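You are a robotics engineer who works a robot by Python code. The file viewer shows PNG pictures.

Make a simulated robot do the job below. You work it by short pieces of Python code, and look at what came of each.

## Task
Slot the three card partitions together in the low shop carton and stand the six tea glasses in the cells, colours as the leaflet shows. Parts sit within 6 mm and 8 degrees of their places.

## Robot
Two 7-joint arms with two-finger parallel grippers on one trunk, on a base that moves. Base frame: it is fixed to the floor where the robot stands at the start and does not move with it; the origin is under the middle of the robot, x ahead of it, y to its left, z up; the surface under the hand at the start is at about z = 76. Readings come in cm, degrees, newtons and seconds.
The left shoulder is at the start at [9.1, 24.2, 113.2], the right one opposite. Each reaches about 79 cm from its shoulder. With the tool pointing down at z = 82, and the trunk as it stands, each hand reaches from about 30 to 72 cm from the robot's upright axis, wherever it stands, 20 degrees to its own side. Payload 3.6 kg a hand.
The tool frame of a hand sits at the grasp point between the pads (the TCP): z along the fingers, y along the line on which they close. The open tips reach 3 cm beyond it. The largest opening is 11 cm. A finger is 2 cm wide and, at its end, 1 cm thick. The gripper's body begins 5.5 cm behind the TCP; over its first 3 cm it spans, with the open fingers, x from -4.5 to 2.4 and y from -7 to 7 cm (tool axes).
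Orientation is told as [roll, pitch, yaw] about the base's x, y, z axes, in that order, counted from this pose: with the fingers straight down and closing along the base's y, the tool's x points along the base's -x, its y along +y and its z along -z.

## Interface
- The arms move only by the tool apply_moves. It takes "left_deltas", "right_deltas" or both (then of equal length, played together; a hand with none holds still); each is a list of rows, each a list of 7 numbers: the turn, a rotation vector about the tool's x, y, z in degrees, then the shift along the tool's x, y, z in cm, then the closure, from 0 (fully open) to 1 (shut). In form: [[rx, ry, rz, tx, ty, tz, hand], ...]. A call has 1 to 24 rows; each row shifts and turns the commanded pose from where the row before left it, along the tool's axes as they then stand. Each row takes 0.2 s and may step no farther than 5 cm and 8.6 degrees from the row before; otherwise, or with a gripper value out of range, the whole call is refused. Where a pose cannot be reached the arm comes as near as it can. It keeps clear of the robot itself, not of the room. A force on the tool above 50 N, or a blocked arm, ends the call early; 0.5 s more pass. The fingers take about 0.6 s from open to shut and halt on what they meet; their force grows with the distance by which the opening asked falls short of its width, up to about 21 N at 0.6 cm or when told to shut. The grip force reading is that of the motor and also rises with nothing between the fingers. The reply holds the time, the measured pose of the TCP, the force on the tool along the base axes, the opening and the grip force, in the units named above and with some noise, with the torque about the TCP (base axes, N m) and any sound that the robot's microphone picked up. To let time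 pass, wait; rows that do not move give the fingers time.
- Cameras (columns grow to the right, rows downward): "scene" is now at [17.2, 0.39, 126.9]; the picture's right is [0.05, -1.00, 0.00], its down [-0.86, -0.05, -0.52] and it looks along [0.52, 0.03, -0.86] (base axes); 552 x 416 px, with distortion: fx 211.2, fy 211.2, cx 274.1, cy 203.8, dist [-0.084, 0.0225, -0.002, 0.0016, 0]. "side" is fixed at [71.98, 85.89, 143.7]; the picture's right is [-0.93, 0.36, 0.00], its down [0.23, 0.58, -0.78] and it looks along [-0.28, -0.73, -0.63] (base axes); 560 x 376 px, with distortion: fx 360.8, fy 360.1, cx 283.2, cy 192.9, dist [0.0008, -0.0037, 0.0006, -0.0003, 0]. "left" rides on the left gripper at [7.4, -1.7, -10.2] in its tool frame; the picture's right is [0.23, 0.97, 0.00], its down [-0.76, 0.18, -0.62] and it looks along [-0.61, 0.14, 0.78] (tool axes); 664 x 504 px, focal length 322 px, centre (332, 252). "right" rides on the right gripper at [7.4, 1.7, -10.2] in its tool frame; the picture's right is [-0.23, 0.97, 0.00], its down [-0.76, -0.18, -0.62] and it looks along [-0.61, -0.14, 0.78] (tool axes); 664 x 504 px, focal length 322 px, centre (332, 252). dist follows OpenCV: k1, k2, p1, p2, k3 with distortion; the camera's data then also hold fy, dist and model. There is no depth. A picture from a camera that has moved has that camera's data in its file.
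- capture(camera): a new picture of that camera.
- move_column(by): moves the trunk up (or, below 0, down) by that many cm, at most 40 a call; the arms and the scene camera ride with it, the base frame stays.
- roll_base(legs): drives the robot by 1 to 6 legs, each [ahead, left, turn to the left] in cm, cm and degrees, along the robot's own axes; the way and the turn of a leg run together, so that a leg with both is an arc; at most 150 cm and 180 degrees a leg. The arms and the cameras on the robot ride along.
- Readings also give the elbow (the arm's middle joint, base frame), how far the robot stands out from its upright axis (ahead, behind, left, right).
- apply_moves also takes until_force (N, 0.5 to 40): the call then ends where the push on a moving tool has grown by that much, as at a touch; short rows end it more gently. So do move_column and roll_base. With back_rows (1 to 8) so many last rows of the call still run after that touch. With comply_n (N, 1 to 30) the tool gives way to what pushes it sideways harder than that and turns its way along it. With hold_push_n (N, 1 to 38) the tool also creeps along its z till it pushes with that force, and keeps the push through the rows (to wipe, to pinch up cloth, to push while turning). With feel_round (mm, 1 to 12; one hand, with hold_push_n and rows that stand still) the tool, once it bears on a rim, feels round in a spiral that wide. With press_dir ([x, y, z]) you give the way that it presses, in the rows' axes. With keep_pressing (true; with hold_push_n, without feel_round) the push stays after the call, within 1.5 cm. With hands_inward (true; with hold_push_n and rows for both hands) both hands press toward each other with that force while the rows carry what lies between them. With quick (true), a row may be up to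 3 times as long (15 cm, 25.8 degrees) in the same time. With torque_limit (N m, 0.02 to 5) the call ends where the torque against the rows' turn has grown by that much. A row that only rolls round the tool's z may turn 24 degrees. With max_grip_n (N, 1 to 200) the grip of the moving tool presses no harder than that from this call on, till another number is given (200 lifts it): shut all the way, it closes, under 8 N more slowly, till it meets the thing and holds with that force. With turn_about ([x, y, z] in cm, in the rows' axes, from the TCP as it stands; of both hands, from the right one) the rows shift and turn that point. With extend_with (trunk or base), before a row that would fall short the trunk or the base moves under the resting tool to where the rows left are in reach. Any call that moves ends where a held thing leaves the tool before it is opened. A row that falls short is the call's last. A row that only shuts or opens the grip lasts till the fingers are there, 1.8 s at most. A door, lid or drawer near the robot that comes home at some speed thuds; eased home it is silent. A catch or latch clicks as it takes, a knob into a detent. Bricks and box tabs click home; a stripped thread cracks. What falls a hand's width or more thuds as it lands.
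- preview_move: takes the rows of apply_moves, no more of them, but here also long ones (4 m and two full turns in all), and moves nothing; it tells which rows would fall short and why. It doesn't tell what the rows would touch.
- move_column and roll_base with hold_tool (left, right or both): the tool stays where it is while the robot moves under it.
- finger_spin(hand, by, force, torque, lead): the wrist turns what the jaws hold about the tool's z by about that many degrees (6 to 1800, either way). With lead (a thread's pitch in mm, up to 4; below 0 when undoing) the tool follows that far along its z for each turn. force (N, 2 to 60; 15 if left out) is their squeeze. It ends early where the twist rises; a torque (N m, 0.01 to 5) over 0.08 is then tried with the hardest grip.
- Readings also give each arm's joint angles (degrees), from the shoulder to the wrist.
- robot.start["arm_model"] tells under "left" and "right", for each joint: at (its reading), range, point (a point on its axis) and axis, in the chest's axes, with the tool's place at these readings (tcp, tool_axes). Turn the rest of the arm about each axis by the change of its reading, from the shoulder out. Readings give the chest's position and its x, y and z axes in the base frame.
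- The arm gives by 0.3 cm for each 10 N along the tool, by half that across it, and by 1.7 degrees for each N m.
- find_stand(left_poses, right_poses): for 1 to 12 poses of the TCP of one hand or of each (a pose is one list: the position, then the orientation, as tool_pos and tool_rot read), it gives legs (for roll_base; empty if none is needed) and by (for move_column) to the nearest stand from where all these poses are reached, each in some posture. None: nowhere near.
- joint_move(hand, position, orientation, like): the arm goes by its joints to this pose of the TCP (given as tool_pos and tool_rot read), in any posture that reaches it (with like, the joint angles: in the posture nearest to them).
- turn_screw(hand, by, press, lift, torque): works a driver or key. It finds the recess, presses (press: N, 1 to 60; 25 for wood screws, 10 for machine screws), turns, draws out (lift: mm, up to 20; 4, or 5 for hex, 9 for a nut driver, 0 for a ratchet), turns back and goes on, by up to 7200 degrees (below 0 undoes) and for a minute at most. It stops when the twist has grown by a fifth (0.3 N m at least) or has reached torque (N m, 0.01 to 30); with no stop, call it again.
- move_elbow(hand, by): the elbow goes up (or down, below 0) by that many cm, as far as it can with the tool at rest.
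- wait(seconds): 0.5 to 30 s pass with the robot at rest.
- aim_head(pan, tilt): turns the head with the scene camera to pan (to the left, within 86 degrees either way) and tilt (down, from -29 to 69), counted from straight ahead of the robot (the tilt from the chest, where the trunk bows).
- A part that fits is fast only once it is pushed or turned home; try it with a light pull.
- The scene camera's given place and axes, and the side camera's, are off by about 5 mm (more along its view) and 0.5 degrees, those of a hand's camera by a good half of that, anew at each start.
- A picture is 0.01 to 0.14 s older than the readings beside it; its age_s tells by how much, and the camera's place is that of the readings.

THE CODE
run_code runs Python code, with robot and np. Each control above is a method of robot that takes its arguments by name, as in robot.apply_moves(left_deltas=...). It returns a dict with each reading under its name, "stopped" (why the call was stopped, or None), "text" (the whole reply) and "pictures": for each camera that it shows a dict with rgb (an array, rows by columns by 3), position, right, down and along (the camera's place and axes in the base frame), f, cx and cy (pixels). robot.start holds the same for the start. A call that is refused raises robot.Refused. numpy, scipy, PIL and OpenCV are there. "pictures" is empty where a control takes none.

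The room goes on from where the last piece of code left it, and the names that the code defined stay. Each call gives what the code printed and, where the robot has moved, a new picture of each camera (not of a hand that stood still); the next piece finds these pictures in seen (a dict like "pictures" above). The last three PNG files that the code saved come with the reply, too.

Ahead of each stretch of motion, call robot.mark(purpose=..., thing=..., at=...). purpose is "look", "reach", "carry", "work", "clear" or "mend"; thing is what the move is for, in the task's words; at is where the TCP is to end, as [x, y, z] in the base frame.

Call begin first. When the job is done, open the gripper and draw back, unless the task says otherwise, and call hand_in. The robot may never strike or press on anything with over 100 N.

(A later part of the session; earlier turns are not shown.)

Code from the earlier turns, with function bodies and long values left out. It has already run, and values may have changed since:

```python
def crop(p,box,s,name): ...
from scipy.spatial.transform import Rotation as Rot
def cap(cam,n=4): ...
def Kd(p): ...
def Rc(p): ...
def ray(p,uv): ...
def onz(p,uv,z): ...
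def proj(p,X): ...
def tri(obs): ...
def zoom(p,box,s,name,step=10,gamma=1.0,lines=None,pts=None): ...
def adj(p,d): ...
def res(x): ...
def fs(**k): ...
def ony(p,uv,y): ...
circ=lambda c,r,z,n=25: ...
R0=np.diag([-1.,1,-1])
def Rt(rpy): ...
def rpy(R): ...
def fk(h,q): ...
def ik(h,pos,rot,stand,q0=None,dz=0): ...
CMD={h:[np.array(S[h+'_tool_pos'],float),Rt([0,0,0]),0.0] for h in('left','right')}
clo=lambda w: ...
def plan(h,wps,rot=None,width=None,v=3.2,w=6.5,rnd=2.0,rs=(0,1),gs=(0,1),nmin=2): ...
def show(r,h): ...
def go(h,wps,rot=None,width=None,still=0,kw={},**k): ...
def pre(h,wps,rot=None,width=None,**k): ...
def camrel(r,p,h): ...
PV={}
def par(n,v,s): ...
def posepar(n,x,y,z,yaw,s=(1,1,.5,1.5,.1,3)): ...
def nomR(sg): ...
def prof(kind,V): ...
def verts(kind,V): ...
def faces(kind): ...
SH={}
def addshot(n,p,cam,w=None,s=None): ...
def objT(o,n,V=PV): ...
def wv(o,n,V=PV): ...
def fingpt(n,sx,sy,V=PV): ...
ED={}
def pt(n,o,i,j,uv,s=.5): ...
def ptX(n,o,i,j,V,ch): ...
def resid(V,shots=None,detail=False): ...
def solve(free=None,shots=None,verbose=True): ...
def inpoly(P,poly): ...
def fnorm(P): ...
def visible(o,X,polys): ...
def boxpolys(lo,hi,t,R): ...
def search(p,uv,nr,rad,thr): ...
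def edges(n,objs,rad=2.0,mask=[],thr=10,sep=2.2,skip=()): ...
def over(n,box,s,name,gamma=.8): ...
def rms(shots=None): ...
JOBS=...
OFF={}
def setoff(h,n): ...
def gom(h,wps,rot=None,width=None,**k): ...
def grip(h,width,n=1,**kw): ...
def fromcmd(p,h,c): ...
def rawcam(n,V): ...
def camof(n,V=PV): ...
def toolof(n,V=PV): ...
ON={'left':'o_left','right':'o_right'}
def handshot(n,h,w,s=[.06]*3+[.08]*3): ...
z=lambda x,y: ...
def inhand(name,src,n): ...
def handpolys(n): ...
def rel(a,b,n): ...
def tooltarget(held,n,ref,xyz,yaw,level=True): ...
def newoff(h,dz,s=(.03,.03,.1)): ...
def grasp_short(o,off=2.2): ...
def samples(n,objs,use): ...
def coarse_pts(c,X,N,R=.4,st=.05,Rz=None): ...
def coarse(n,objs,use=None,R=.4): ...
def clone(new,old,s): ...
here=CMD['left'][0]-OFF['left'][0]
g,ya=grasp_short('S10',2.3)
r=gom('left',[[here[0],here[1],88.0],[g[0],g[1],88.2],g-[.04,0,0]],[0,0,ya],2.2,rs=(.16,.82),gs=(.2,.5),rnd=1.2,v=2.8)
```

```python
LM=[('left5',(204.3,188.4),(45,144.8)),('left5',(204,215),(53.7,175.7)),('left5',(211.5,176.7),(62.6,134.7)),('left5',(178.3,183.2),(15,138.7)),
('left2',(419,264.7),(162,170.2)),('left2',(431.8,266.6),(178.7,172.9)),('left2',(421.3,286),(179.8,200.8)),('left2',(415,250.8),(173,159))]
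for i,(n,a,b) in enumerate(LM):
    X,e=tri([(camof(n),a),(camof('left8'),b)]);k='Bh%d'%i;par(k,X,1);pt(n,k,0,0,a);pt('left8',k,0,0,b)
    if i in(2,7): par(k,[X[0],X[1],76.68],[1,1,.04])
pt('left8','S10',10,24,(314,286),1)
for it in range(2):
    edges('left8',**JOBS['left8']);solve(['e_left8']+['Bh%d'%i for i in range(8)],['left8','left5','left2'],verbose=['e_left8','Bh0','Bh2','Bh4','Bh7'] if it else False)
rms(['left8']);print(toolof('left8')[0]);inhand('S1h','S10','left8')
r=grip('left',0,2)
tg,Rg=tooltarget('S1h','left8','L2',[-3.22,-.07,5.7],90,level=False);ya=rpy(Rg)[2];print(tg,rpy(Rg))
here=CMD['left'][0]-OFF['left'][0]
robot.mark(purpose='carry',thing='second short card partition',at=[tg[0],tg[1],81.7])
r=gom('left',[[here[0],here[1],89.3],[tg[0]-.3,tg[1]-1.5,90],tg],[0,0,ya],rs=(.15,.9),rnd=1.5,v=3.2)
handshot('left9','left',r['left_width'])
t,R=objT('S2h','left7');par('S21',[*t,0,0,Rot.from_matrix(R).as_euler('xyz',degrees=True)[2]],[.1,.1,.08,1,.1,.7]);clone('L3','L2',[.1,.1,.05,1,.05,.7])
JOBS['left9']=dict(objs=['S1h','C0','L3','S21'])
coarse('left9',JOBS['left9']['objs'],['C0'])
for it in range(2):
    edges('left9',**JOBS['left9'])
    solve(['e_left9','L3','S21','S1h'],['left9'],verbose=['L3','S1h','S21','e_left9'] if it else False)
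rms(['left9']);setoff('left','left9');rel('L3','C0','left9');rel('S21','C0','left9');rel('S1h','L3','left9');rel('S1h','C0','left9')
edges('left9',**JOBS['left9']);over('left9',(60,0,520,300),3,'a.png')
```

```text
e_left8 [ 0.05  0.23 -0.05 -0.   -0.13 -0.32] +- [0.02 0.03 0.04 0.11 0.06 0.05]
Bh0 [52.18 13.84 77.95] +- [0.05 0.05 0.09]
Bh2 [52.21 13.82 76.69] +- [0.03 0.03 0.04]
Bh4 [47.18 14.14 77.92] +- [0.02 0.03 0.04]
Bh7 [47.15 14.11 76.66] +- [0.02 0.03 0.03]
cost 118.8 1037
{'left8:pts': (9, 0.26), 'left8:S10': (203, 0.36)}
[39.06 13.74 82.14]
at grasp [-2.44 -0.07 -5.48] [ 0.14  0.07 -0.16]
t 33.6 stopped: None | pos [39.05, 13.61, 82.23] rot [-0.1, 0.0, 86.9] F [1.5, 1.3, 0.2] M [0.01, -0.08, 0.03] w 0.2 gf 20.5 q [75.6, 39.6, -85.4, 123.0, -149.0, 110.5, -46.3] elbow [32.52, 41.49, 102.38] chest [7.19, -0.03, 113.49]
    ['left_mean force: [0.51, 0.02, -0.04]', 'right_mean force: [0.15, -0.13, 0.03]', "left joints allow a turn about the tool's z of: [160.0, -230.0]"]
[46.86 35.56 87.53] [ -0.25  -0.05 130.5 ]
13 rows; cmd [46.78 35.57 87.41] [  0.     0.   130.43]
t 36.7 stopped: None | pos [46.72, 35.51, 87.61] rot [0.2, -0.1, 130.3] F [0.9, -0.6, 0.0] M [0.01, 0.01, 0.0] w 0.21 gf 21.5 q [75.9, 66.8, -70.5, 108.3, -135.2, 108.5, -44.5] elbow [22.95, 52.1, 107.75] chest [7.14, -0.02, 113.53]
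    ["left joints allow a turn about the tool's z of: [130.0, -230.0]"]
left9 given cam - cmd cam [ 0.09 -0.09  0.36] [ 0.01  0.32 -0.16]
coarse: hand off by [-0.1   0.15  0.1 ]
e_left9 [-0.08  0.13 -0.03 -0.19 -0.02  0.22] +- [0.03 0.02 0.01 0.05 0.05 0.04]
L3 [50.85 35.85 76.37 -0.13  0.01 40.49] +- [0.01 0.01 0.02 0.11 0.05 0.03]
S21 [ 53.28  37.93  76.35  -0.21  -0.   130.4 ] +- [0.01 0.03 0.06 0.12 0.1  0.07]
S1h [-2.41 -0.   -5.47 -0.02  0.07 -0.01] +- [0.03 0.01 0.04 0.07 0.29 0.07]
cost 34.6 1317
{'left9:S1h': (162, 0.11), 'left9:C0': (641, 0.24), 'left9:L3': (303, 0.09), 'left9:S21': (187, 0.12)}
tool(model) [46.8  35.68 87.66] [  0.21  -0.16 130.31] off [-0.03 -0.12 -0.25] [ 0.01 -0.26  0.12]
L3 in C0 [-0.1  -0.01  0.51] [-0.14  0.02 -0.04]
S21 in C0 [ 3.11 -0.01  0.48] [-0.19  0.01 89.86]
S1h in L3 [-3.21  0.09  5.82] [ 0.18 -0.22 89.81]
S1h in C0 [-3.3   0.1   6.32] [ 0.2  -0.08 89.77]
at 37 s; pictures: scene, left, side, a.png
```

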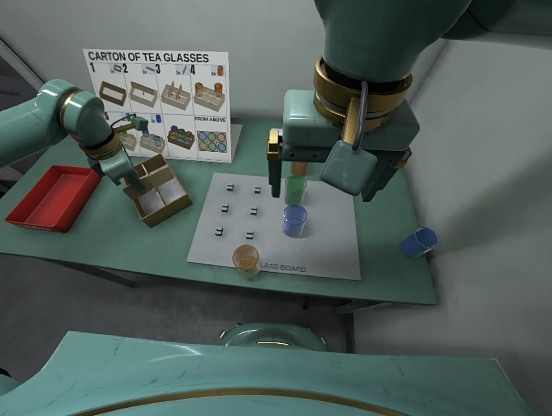

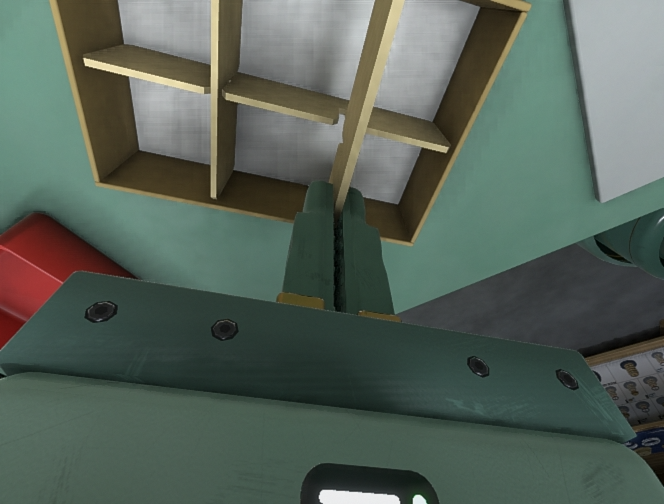

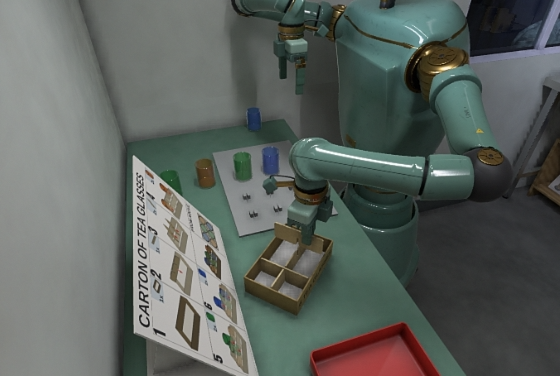

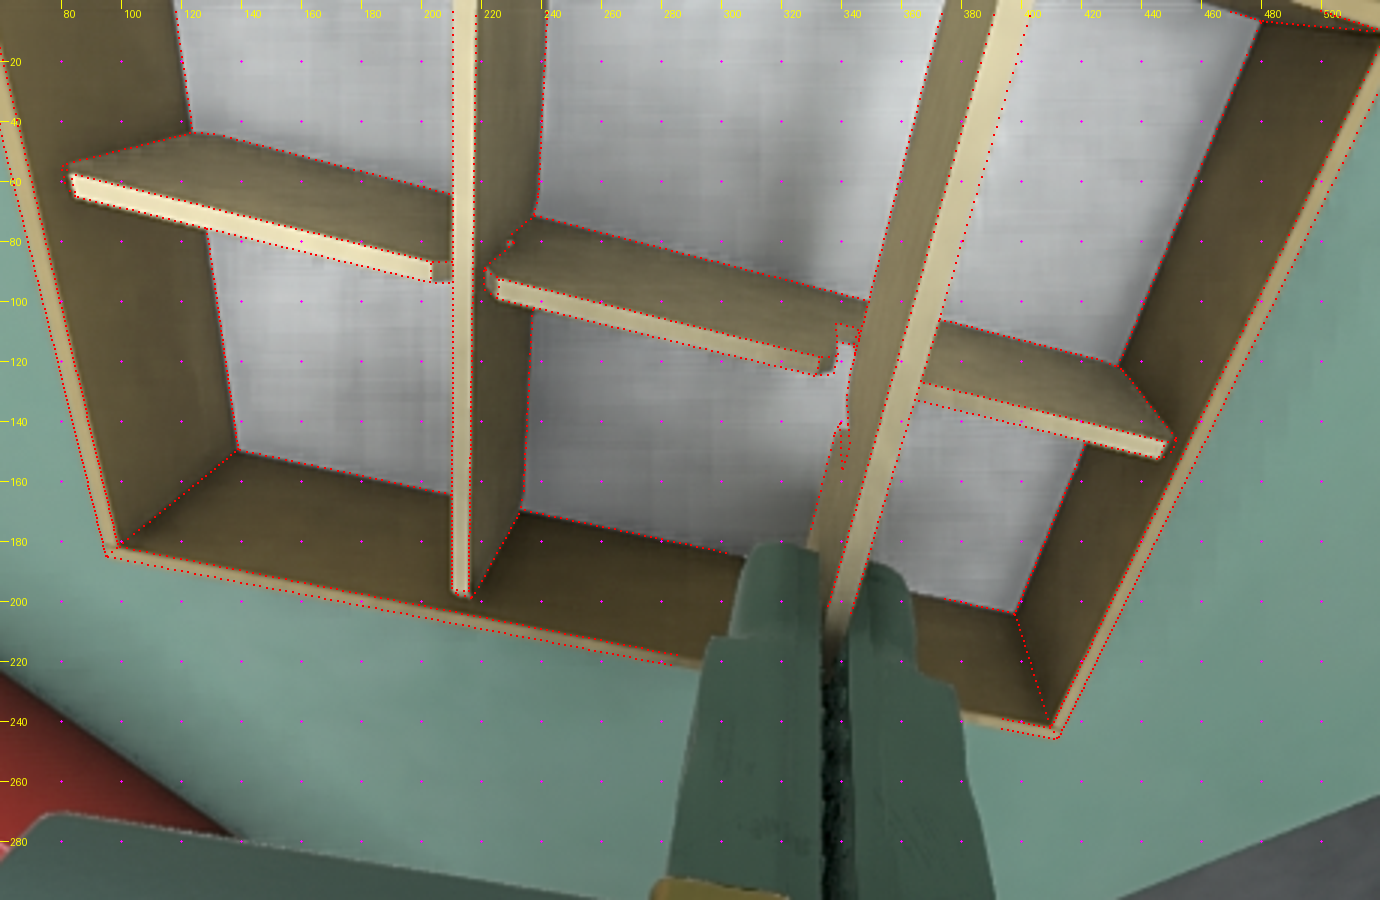

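```python
tg,Rg=tooltarget('S1h','left9','L3',[-3.09,0.01,-.12],90,level=False);print(tg,rpy(Rg))
robot.mark(purpose='carry',thing='second short card partition',at=list(tg))
r=gom('left',[[tg[0],tg[1],86.9],tg],Rg,v=.5,rnd=.15,still=2,kw=dict(until_force=4))
if r['stopped']: newoff('left',r['left_tool_pos'][2]-CMD['left'][0][2]-.15)
handshot('left10','left',r['left_width']);clone('L4','L3',[.1,.1,.05,1,.05,.7]);clone('S22','S21',[.1,.1,.05,1,.05,.7])
JOBS['left10']=dict(objs=['S1h','C0','L4','S22'])
coarse('left10',JOBS['left10']['objs'],['C0'])
for it in range(3):
    edges('left10',**JOBS['left10'],rad=3)
    solve(['e_left10','L4','S22'],['left10'],verbose=['L4','S22','e_left10'] if it==2 else False)
rms(['left10']);setoff('left','left10');rel('L4','C0','left10');rel('S22','C0','left10');rel('S1h','L4','left10');rel('S1h','C0','left10')
edges('left10',**JOBS['left10']);over('left10',(0,0,600,340),2,'a.png')
```

```text
[46.95 35.68 81.72] [  0.21  -0.16 130.5 ]
18 rows; cmd [46.92 35.56 81.47] [  0.     0.   130.62]
t 40.5 stopped: stopped in row 17 (left hand): the force on the tool changed by as much as was asked; the commanded pose now lies on the row's line, as far along as the tool got | pos [46.92, 35.46, 81.78] rot [-0.2, 0.1, 130.7] F [-0.2, -0.3, 1.4] M [0.08, 0.01, 0.0] w 0.21 gf 21.4 q [68.6, 64.5, -71.4, 104.8, -136.7, 99.1, -40.7] elbow [22.66, 51.05, 105.15] chest [7.14, -0.03, 113.53]
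    ["left joints allow a turn about the tool's z of: [140.0, -230.0]", "stopped in row 17 (left hand): the force on the tool changed by as much as was asked; the commanded pose now lies on the row's line, as far along as the tool got"]
left10 given cam - cmd cam [ 0.07 -0.09  0.3 ] [ 0.07 -0.18  0.13]
coarse: hand off by [0.   0.15 0.  ]
e_left10 [-0.05  0.07  0.06  0.04 -0.26  0.02] +- [0.02 0.01 0.   0.04 0.05 0.03]
L4 [50.89 35.89 76.35 -0.05  0.01 40.47] +- [0.01 0.01 0.01 0.09 0.04 0.03]
S22 [ 53.29  37.91  76.36  -0.12  -0.   130.39] +- [0.02 0.04 0.04 0.1  0.05 0.06]
cost 81.4 1591
{'left10:S1h': (134, 0.17), 'left10:C0': (741, 0.33), 'left10:L4': (434, 0.16), 'left10:S22': (264, 0.13)}
tool(model) [46.99 35.68 81.75] [ -0.15  -0.01 130.51] off [-0.06 -0.12 -0.12] [-0.11  0.1   0.11]
L4 in C0 [-0.03 -0.01  0.49] [-0.06  0.03 -0.07]
S22 in C0 [ 3.1  -0.03  0.5 ] [-0.1   0.   89.86]
S1h in L4 [-3.09 -0.03 -0.07] [-0.18  0.01 90.03]
S1h in C0 [-3.12 -0.04  0.42] [-0.15  0.07 89.97]
at 41 s; pictures: scene, left, side, a.png
```

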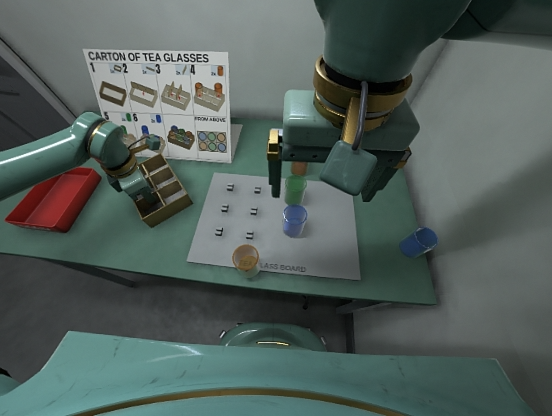

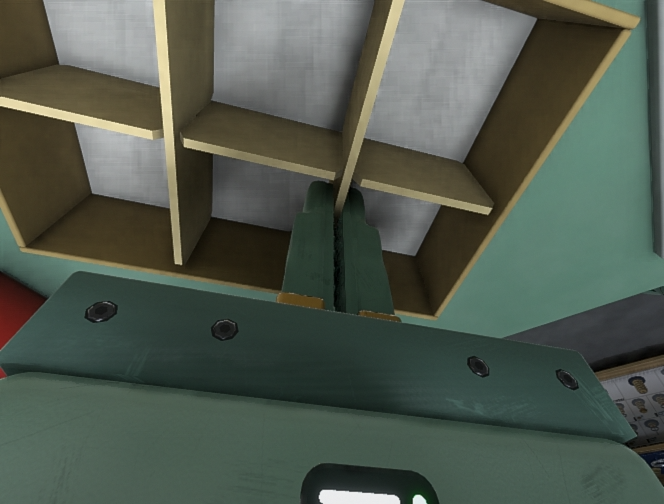

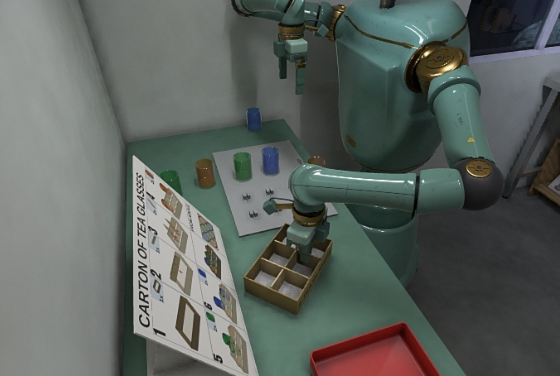

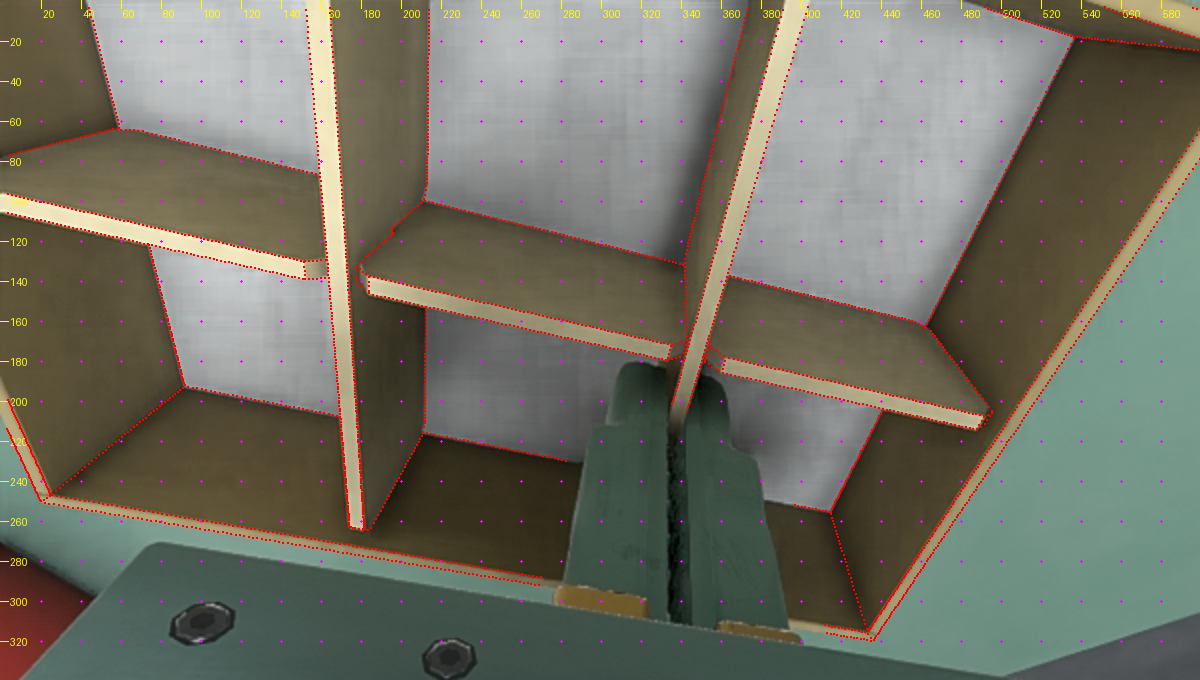

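```python
def gpts(o,n,V,E):
    t,R=objT(o,n,V);rt,rb,H,w=V['glass'];r=np.array([rt,rt-w,rb])[E['k']];z=np.array([H,H,0])[E['k']]
    return np.c_[r*np.cos(E['th']),r*np.sin(E['th']),z]@R.T+t
def gsamp(n,o,ks,occ=(),mask=[]):
    c=camof(n);H,Wd=c['rgb'].shape[:2];polys=handpolys(n)
    for ob in occ:
        W=wv(ob,n);polys+=[W[f] for f in faces(ob[0])]
    th=np.tile(np.linspace(0,2*np.pi,72,endpoint=False),len(ks));k=np.repeat(ks,72);X=gpts(o,n,PV,dict(k=k,th=th));uv=proj(c,X)
    tg=proj(c,gpts(o,n,PV,dict(k=k,th=th+1e-3)))-uv;tg/=np.linalg.norm(tg,axis=1)[:,None]
    v=visible(c['position'],X,polys)&(uv[:,0]>5)&(uv[:,0]<Wd-6)&(uv[:,1]>5)&(uv[:,1]<H-6)&((X-c['position'])@c['along']>1)
    t,R=objT(o,n);v&=(k!=2)|(((X-t)*(c['position']-X)).sum(1)>0)
    for mk in mask: v&=~inpoly(uv,np.array(mk,float))
    return c,k[v],th[v],X[v],uv[v],np.c_[tg[:,1],-tg[:,0]][v]
def gedges(n,o,ks=(0,1),rad=2.0,occ=(),thr=6,mask=[]):
    c,k,th,X,uv,nr=gsamp(n,o,ks,occ,mask);gap=PV['glass'][3]*c['f']/np.linalg.norm(X-c['position'],axis=1)
    off=search(c,uv,nr,np.where(k==2,rad,np.minimum(rad,np.maximum(.5*gap,.9))),thr);g=~np.isnan(off)
    ED[n,o]=dict(k=k[g],th=th[g],uv=uv[g]+off[g,None]*nr[g],n=nr[g],s=np.full(g.sum(),.8))
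def gover(n,objs,box,s,name,keep=False,gamma=.8):
    v=[gsamp(n,o,(0,1,2))[4] for o in objs];v=np.repeat(np.vstack(v),2,0);SH[n]['vis']=np.vstack([v,SH[n]['vis']]) if keep else v;over(n,box,s,name,gamma)
def gcoarse(n,o,R=.5,Rz=0):
    c,k,th,X,uv,nr=gsamp(n,o,(0,1));t=coarse_pts(c,X,nr,R,.04,Rz);print(o,'coarse',t)
    PV[o][:3]+=(toolof(n)[1]@R0).T@t if o.endswith('h') else t
par('glass',[2.77,2.7,7.5,.28],[.3,.4,.6,.1])
for k,xy in dict(Gb1=(41.56,-3.61),Gg1=(50.62,-3.77),Ga1=(30.86,6.65),Gb2=(37.2,-33.4),Ga2=(62.18,-4.16),Gg2=(72.44,-1.86)).items(): par(k,[*xy,76.4 if k[-1]=='1' else 75.9,0,0,0],[2,2,.3,.02,.02,.02])
for o in('Gb1','Gg1','Ga1','Gb2','Ga2'): gcoarse('right0',o,1.0)
gover('right0',['Gb1','Gg1','Ga1','Gb2','Ga2'],(50,0,520,310),3,'a.png')
gover('left0',['Gb1','Gg1','Ga1'],(15,0,235,220),4,'b.png')
gover('left8',['Ga1'],(470,0,664,230),4,'c.png')
```

```text
Gb1 coarse [0.16 0.08 0.  ]
Gg1 coarse [0.2  0.04 0.  ]
Ga1 coarse [0.08 0.2  0.  ]
Gb2 coarse [ 0.24 -0.44  0.  ]
Ga2 coarse [-0.16 -0.92  0.  ]
at 41 s; pictures: a.png, b.png, c.png
```

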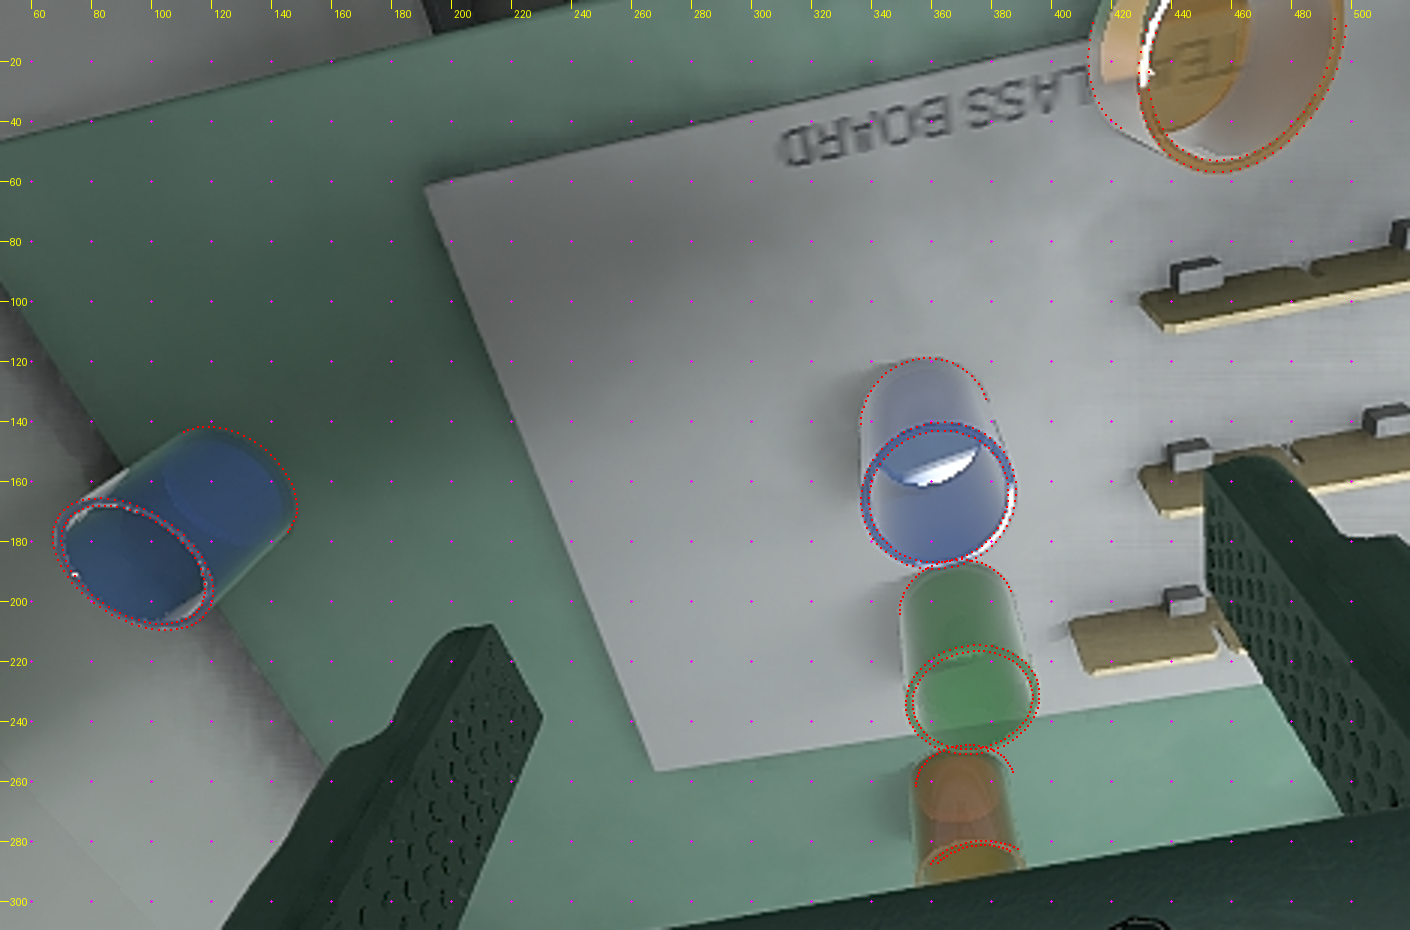

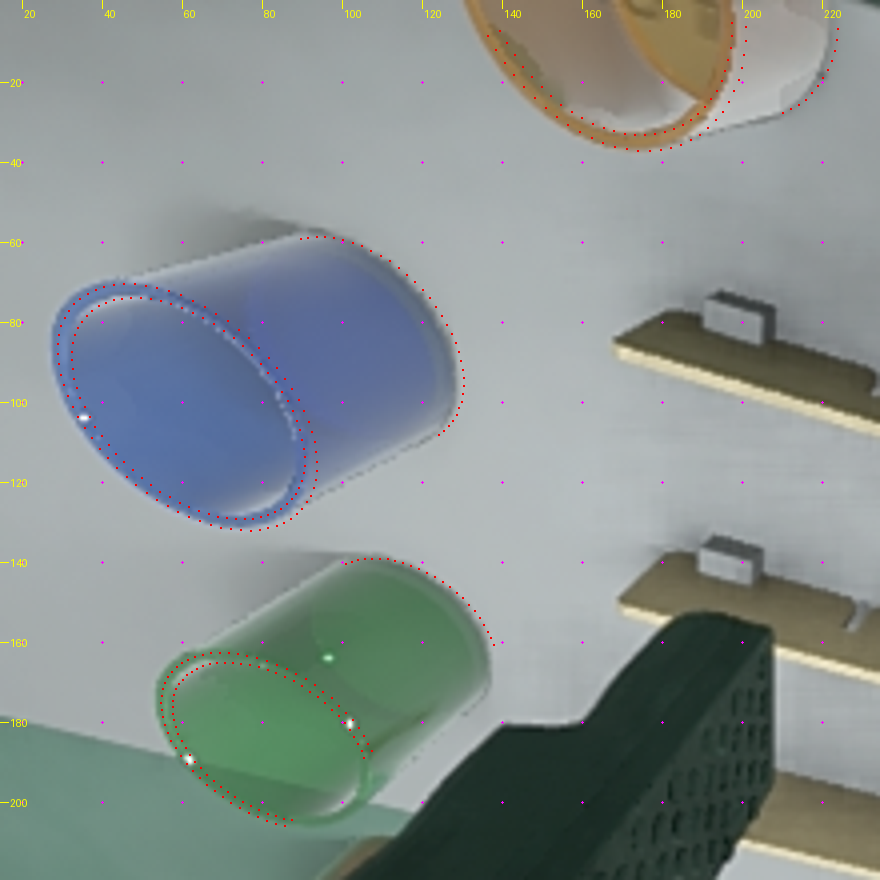

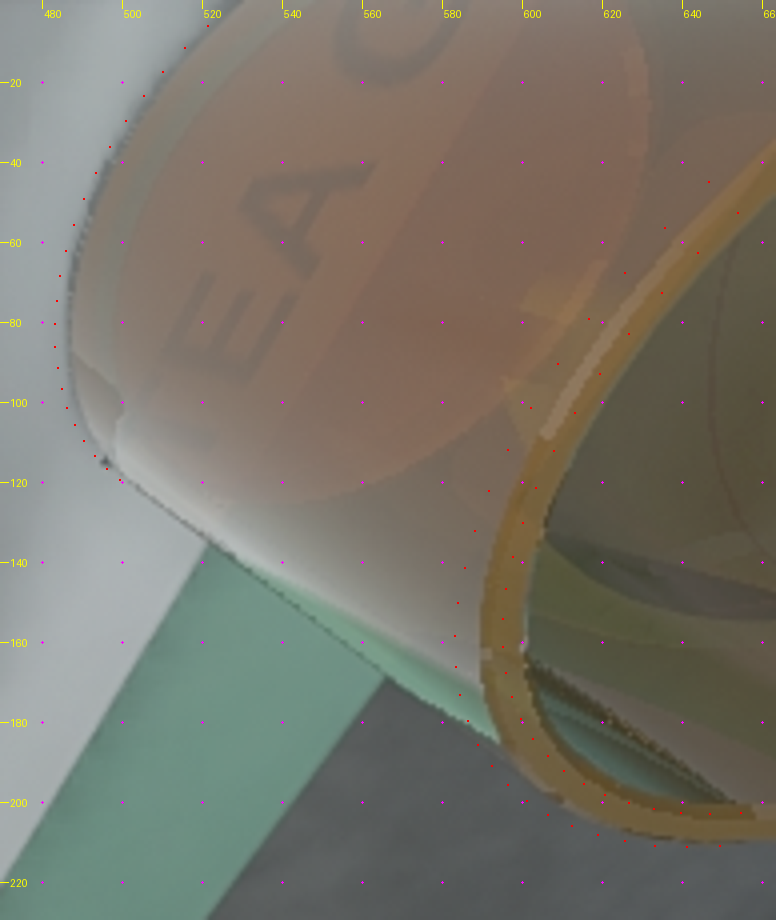

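```python
PV['glass'][:]=[2.7,2.7,7.5,.25];PV['Ga2'][:2]=[62.1,-4.9]
for o in('Gb1','Gg1','Ga1'): PV[o][2]=76.55;PV[o][0]-=.08;PV[o][1]-=.08
GJ=[('right0',o,(0,1)) for o in('Gb1','Gg1','Ga1','Gb2')]+[('left0',o,(0,1)) for o in('Gb1','Gg1','Ga1')]+[('left8','Ga1',(0,1,2))]
fr=['glass','Gb1','Gg1','Ga1','Gb2','m_right','e_right0','o_right']
for it in range(4):
    for n,o,ks in GJ: gedges(n,o,ks,rad=3)
    solve(fr,['right0','left0','left8'],verbose=fr if it==3 else False)
rms(['right0','left8'])
cs=camof('side0')
for o,uv in dict(Ga2=(203.5,163.1),Gg2=(168.7,174.8),Gg1=(241.5,156.2),Gb1=(269.8,150.7),Gb2=(252.7,110.3)).items(): print(o,onz(cs,uv,PV[o][2]+PV['glass'][2]))
gover('left8',['Ga1'],(470,0,664,230),3,'c.png')
q=None
for p,y in [([33,0,100],-45),([30.9,6.7,90],-94),([30.9,6.7,84.5],-94),([30.9,6.7,92],-94)]:
    q,e,pts=ik('right',p,[0,0,y],(0,0,0),q);print(q.round(0),round(e,2),pts[3].round(0))
t=pre('right',[[30.9,6.7,96],[30.9,6.7,84.5]],[0,0,-94.5],8.0,w=7.5)
t=pre('left',[[46.9,35.6,90],[36,38,100]],[0,0,110],8.0,w=7.5)
```

```text
glass [2.73 2.67 7.48 0.28] +- [0.01 0.02 0.06 0.  ]
Gb1 [41.6  -3.53 76.65  0.    0.   -0.  ] +- [0.02 0.02 0.06 0.02 0.02 0.02]
Gg1 [50.58 -3.73 76.63  0.   -0.    0.  ] +- [0.03 0.02 0.06 0.02 0.02 0.02]
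Ga1 [30.98  6.76 76.58 -0.    0.    0.  ] +- [0.01 0.01 0.06 0.02 0.02 0.02]
Gb2 [ 37.53 -33.99  75.59   0.     0.    -0.  ] +- [0.04 0.12 0.13 0.02 0.02 0.02]
m_right [ 0.16 -0.01 -0.19 -0.07 -0.12  0.3 ] +- [0.12 0.12 0.13 0.14 0.13 0.13]
e_right0 [ 0.03 -0.   -0.01 -0.01 -0.03  0.06] +- [0.09 0.09 0.1  0.11 0.11 0.11]
o_right [ 0.05  0.09  0.03  0.01  0.02 -0.04] +- [0.09 0.09 0.09 0.09 0.09 0.09]
cost 187.2 1730
{'right0:pts': (8, 0.65), 'left8:pts': (9, 0.26), 'right0:L0': (17, 0.22), 'right0:S10': (102, 0.25), 'right0:S20': (52, 0.61), 'right0:C0': (102, 0.09), 'left8:S10': (203, 0.36), 'right0:Gb1': (143, 0.31), 'right0:Gg1': (117, 0.3), 'right0:Ga1': (89, 0.33), 'right0:Gb2': (135, 0.37), 'left8:Ga1': (71, 0.9)}
Ga2 [61.87 -5.4  83.38]
Gg2 [72.26 -3.13 83.38]
Gg1 [50.6  -3.81 84.11]
Gb1 [41.64 -3.59 84.12]
Gb2 [ 37.52 -34.09  83.07]
[ 110.   13.  -86.  121. -116.  111.  -62.] 0.0 [ 40. -28. 118.]
[ 100.   -1.  -97.  113. -126.  102.   -3.] 0.0 [ 40. -21. 112.]
[  97.   -3. -105.  110. -127.   93.    1.] 0.0 [ 40. -20. 110.]
[ 107.   -2.  -98.  113. -117.   96.   -0.] 0.0 [ 40. -20. 116.]
17 every row is in reach
10 every row is in reach
at 41 s; pictures: scene, side, c.png
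```

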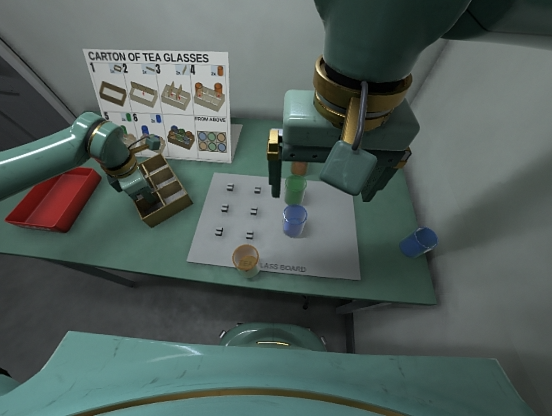

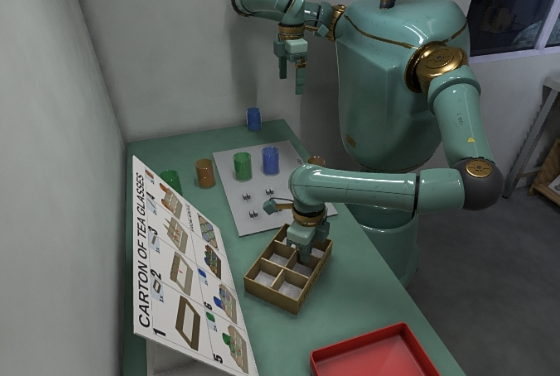

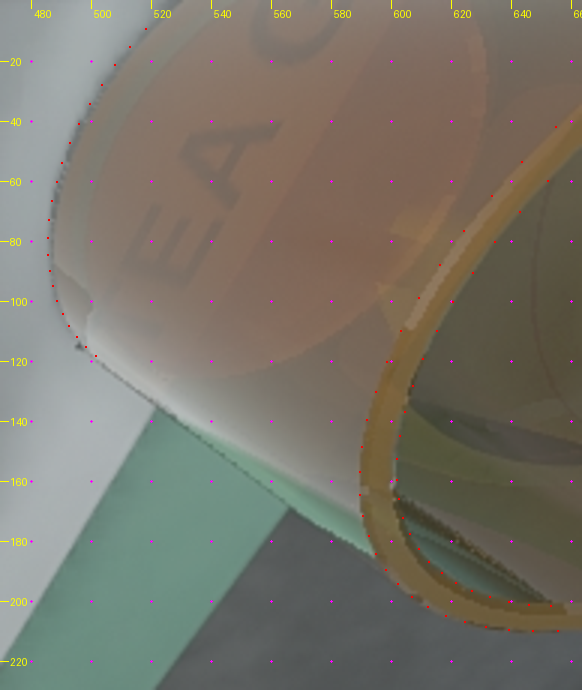

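```python
t,R=objT('S1h','left10');par('S12',[t[0],t[1],76.35,0,0,Rot.from_matrix(R).as_euler('xyz',degrees=True)[2]],[.08,.08,.05,.7,.05,.5])
PV['Ga2'][:3]=[61.87,-5.35,75.87];PV['Gg2'][:3]=[72.26,-3.1,75.87]
here=CMD['left'][0].copy()
robot.mark(purpose='clear',thing='second short card partition',at=[35,41,100])
r=robot.apply_moves(left_deltas=[[0]*6+[clo(w)] for w in [.5,1.1,1.8]]);CMD['left'][2]=clo(1.8)
r=go('left',[[here[0],here[1],89],[35,41,100]],[0,0,120],rs=(.3,1),rnd=1.5,v=3.2)
robot.mark(purpose='reach',thing='first amber tea glass',at=[30.98,6.76,84.8])
OFF['right']=(-PV['o_right'][:3],np.eye(3))
r=gom('right',[[31.2,6.2,95],[30.98,6.76,88.8]],[0,0,-94.5],8.0,w=7.5)
handshot('right1','right',r['right_width'])
gover('right1',['Ga1'],(0,0,664,380),2,'a.png')
```

```text
10 rows; cmd [ 35.  41. 100.] [  0.   0. 120.]
t 44.0 stopped: None | pos [34.91, 40.91, 99.95] rot [-0.2, 0.1, 120.1] F [-0.1, 1.3, -1.1] M [0.01, 0.0, 0.03] w 1.79 gf 0.0 q [85.6, 93.0, -62.1, 128.8, -124.1, 122.5, -65.8] elbow [10.35, 55.43, 114.22] chest [7.15, -0.02, 113.53]
    ["left joints allow a turn about the tool's z of: [100.0, -230.0]"]
17 rows; cmd [30.93  6.67 88.77] [  0.    0.  -94.5]
t 47.9 stopped: None | pos [30.68, 6.81, 88.88] rot [0.0, -0.3, -94.7] F [0.2, -0.4, -0.4] M [0.02, -0.01, -0.01] w 8.09 gf 0.1 q [86.0, -1.0, -88.8, 112.6, -144.6, 120.2, -13.9] elbow [39.08, -20.6, 105.11] chest [7.21, 0.03, 113.55]
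    ["right joints allow a turn about the tool's z of: [200.0, -100.0]"]
right1 given cam - cmd cam [-0.16  0.25  0.03] [-0.26  0.1  -0.1 ]
at 48 s; pictures: scene, right, left, side, a.png
```

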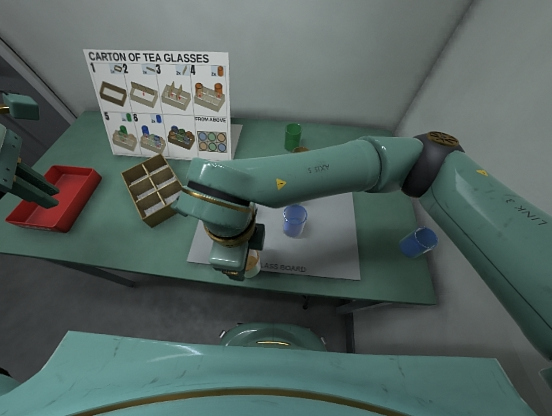

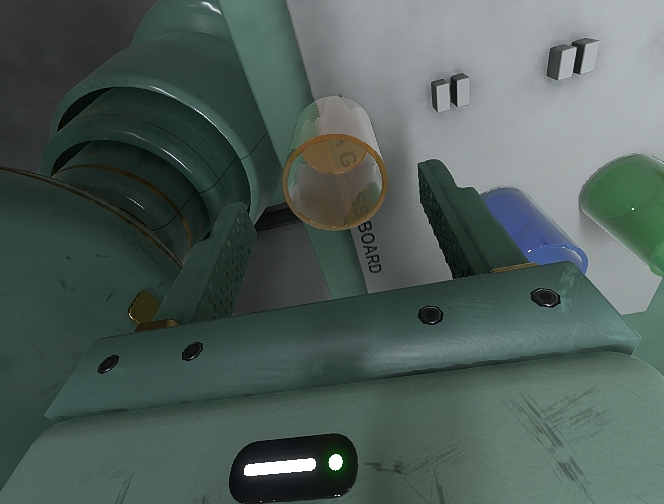

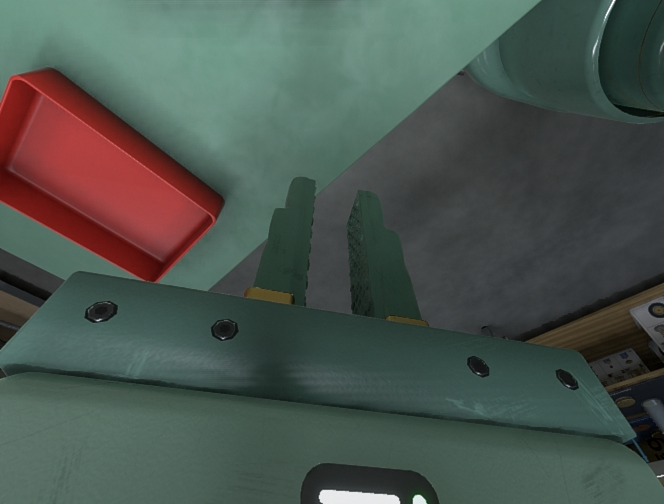

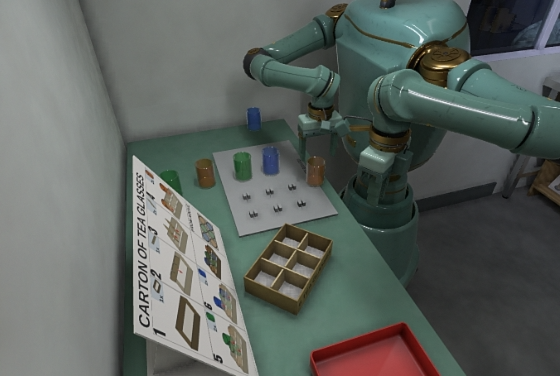

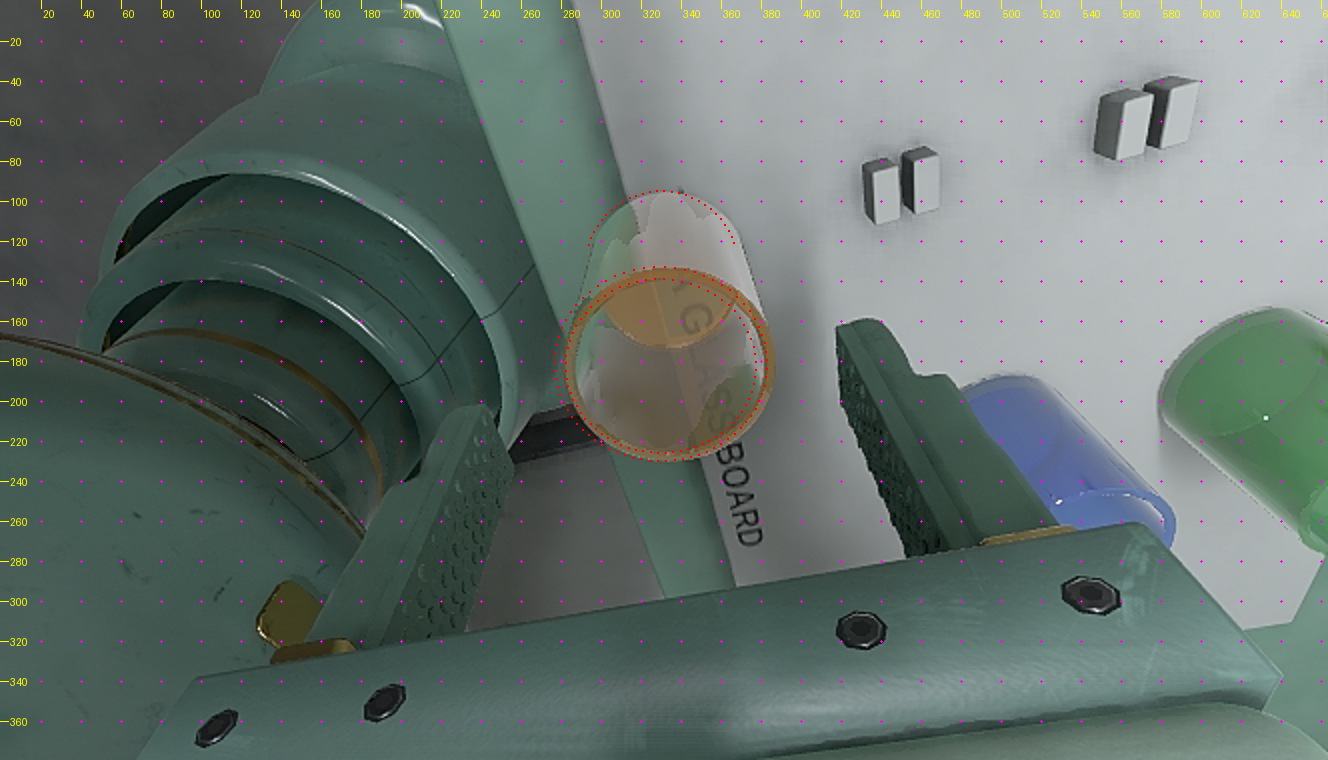

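```python
for a in [('F',1,1,(417.5,163)),('F',1,-1,(243,201.5)),('F',-1,-1,(256.5,230))]: pt('right1',*a,s=.8)
for a in [('F',1,1,(450.7,155.5)),('F',1,-1,(213.5,207.5)),('F',-1,-1,(230.3,238.5))]: pt('right0',*a,s=.8)
def gcoarse_hand(n,o,R=.5,Rz=.3):
    c,k,th,X,uv,nr=gsamp(n,o,(0,1));t=coarse_pts(c,X,nr,R,.04,Rz);PV['e_'+n][:3]-=Rc(c)@t;print('coarse: hand off by',-t)
gcoarse_hand('right1','Ga1')
GJ+=[('right1','Ga1',(0,1,2)),('right1','Gg1',(2,)),('right1','Gb1',(0,2))]
fr=['glass','Gb1','Gg1','Ga1','Gb2','m_right','e_right0','e_right1','o_right']
for it in range(3):
    for n,o,ks in GJ: gedges(n,o,ks,rad=2.5)
    solve(fr,['right0','right1','left0','left8'],verbose=fr if it==2 else False)
rms(['right1']);setoff('right','right1');print(resid(PV,['right1'],True)['right1','pts'])
gover('right1',['Ga1','Gg1','Gb1'],(220,80,664,290),3,'a.png')
c=camof('right1');print('table edge',onz(c,(222,0),75.87),onz(c,(332,297),75.87),'board edge',onz(c,(288,0),76.65),onz(c,(367,292),76.65))
sc=cap('scene');addshot('scene11',sc,'scene',s=[.05]*6);gover('scene11',['Gg2','Ga2','Gb1','Gb2'],(260,105,460,270),6,'b.png')
```

```text
coarse: hand off by [-0.22  0.1   0.02]
glass [2.73 2.7  7.41 0.29] +- [0.   0.01 0.04 0.  ]
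Gb1 [41.61 -3.54 76.69  0.    0.   -0.  ] +- [0.01 0.02 0.05 0.02 0.02 0.02]
Gg1 [50.6  -3.74 76.66  0.    0.    0.  ] +- [0.03 0.02 0.05 0.02 0.02 0.02]
Ga1 [30.98  6.75 76.64 -0.01  0.   -0.  ] +- [0.01 0.01 0.04 0.02 0.02 0.02]
Gb2 [ 37.52 -34.03  75.63   0.     0.    -0.  ] +- [0.04 0.11 0.12 0.02 0.02 0.02]
m_right [ 0.08  0.12 -0.26 -0.02 -0.09  0.32] +- [0.03 0.03 0.05 0.11 0.1  0.09]
e_right0 [ 0.04 -0.04  0.05 -0.02 -0.03  0.02] +- [0.06 0.07 0.06 0.1  0.09 0.09]
e_right1 [-0.1  -0.03 -0.02  0.06 -0.03  0.1 ] +- [0.06 0.06 0.06 0.1  0.09 0.09]
o_right [-0.01  0.15 -0.03  0.01 -0.01 -0.07] +- [0.06 0.06 0.06 0.07 0.08 0.08]
cost 240.9 1973
{'right1:pts': (3, 1.54), 'right1:Ga1': (172, 0.6), 'right1:Gg1': (33, 0.55), 'right1:Gb1': (22, 1.02)}
tool(model) [30.83  6.89 88.73] [  0.06   0.06 -94.67] off [ 0.11 -0.23  0.04] [-0.06  0.06  0.17]
[[-0.31 -0.26]
 [-1.18 -0.15]
 [ 0.44  3.54]]
table edge [27.26 15.92 75.87] [25.66 -9.2  75.87] board edge [30.92 14.73 76.65] [29.43 -8.83 76.65]
at 48 s; pictures: a.png, b.png
```

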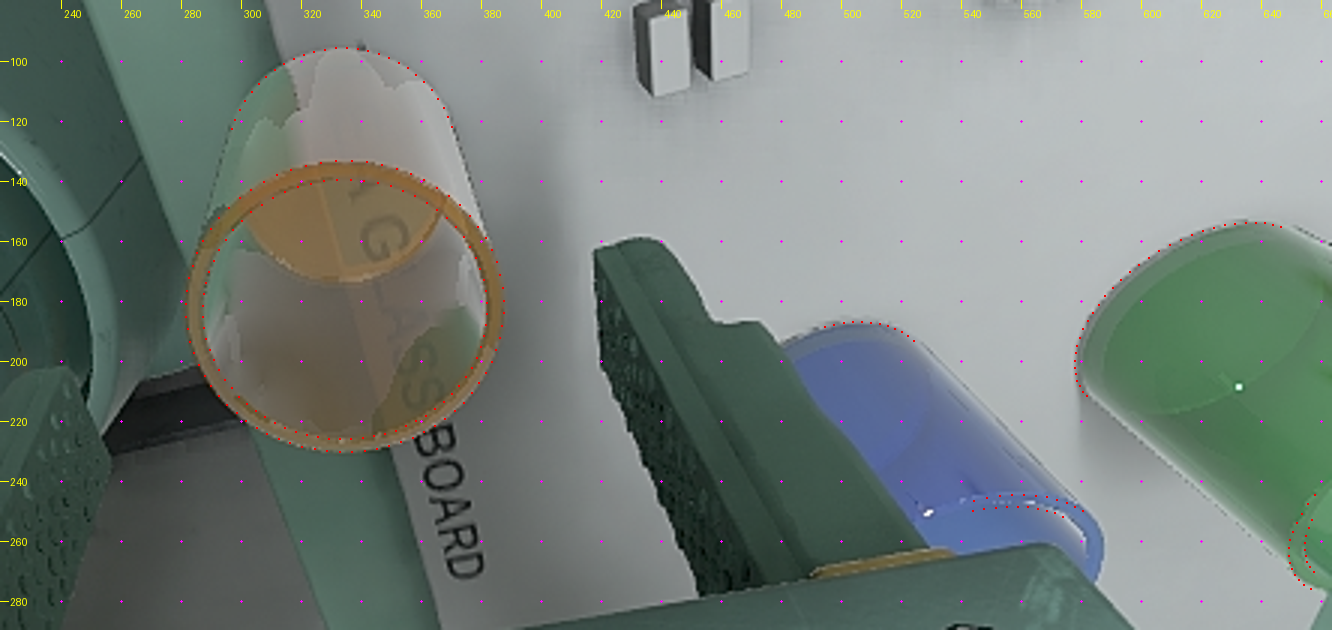

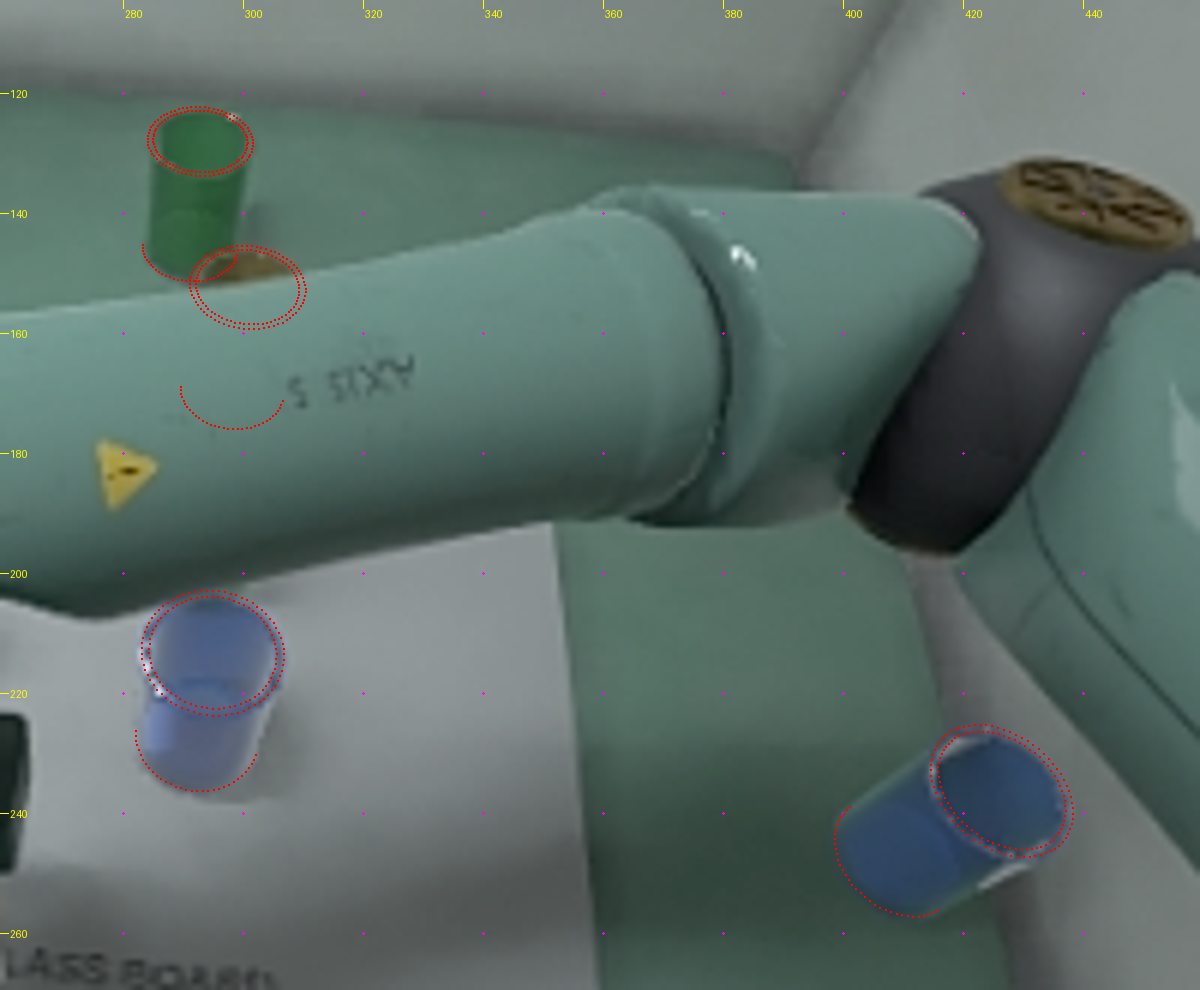

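```python
robot.mark(purpose='reach',thing='first amber tea glass',at=[30.98,6.75,84.8])
r=gom('right',[30.95,6.75,84.75],[0,0,-94.5],6.8,v=1.4)
r=grip('right',0,2,max_grip_n=12)
handshot('right2','right',r['right_width'])
gover('right2',['Ga1'],(200,60,500,320),3,'a.png')
```

```text
4 rows; cmd [31.06  6.52 84.79] [ -0.06  -0.06 -94.33]
t 49.4 stopped: None | pos [31.05, 6.57, 84.92] rot [-0.2, -0.3, -94.1] F [-0.6, -0.4, -0.6] M [0.01, 0.01, 0.0] w 6.69 gf 0.1 q [84.0, 0.0, -94.2, 110.5, -144.6, 113.1, -12.2] elbow [38.81, -21.19, 103.71] chest [7.25, 0.03, 113.58]
    ["right joints allow a turn about the tool's z of: [200.0, -180.0]"]
t 50.5 stopped: None | pos [31.04, 6.54, 84.87] rot [-0.3, 0.0, -94.3] F [-0.1, -0.2, 0.4] M [0.0, -0.02, -0.01] w 5.43 gf 10.1 q [83.8, 0.2, -94.1, 110.7, -144.7, 112.9, -11.9] elbow [38.76, -21.53, 103.55] chest [7.25, 0.04, 113.58]
    ['left_mean force: [0.04, -0.28, -0.2]', 'right_mean force: [-0.21, -0.08, -0.09]', "right joints allow a turn about the tool's z of: [200.0, -180.0]"]
right2 given cam - cmd cam [0.08 0.22 0.15] [-0.08  0.14 -0.05]
at 51 s; pictures: scene, right, side, a.png
```

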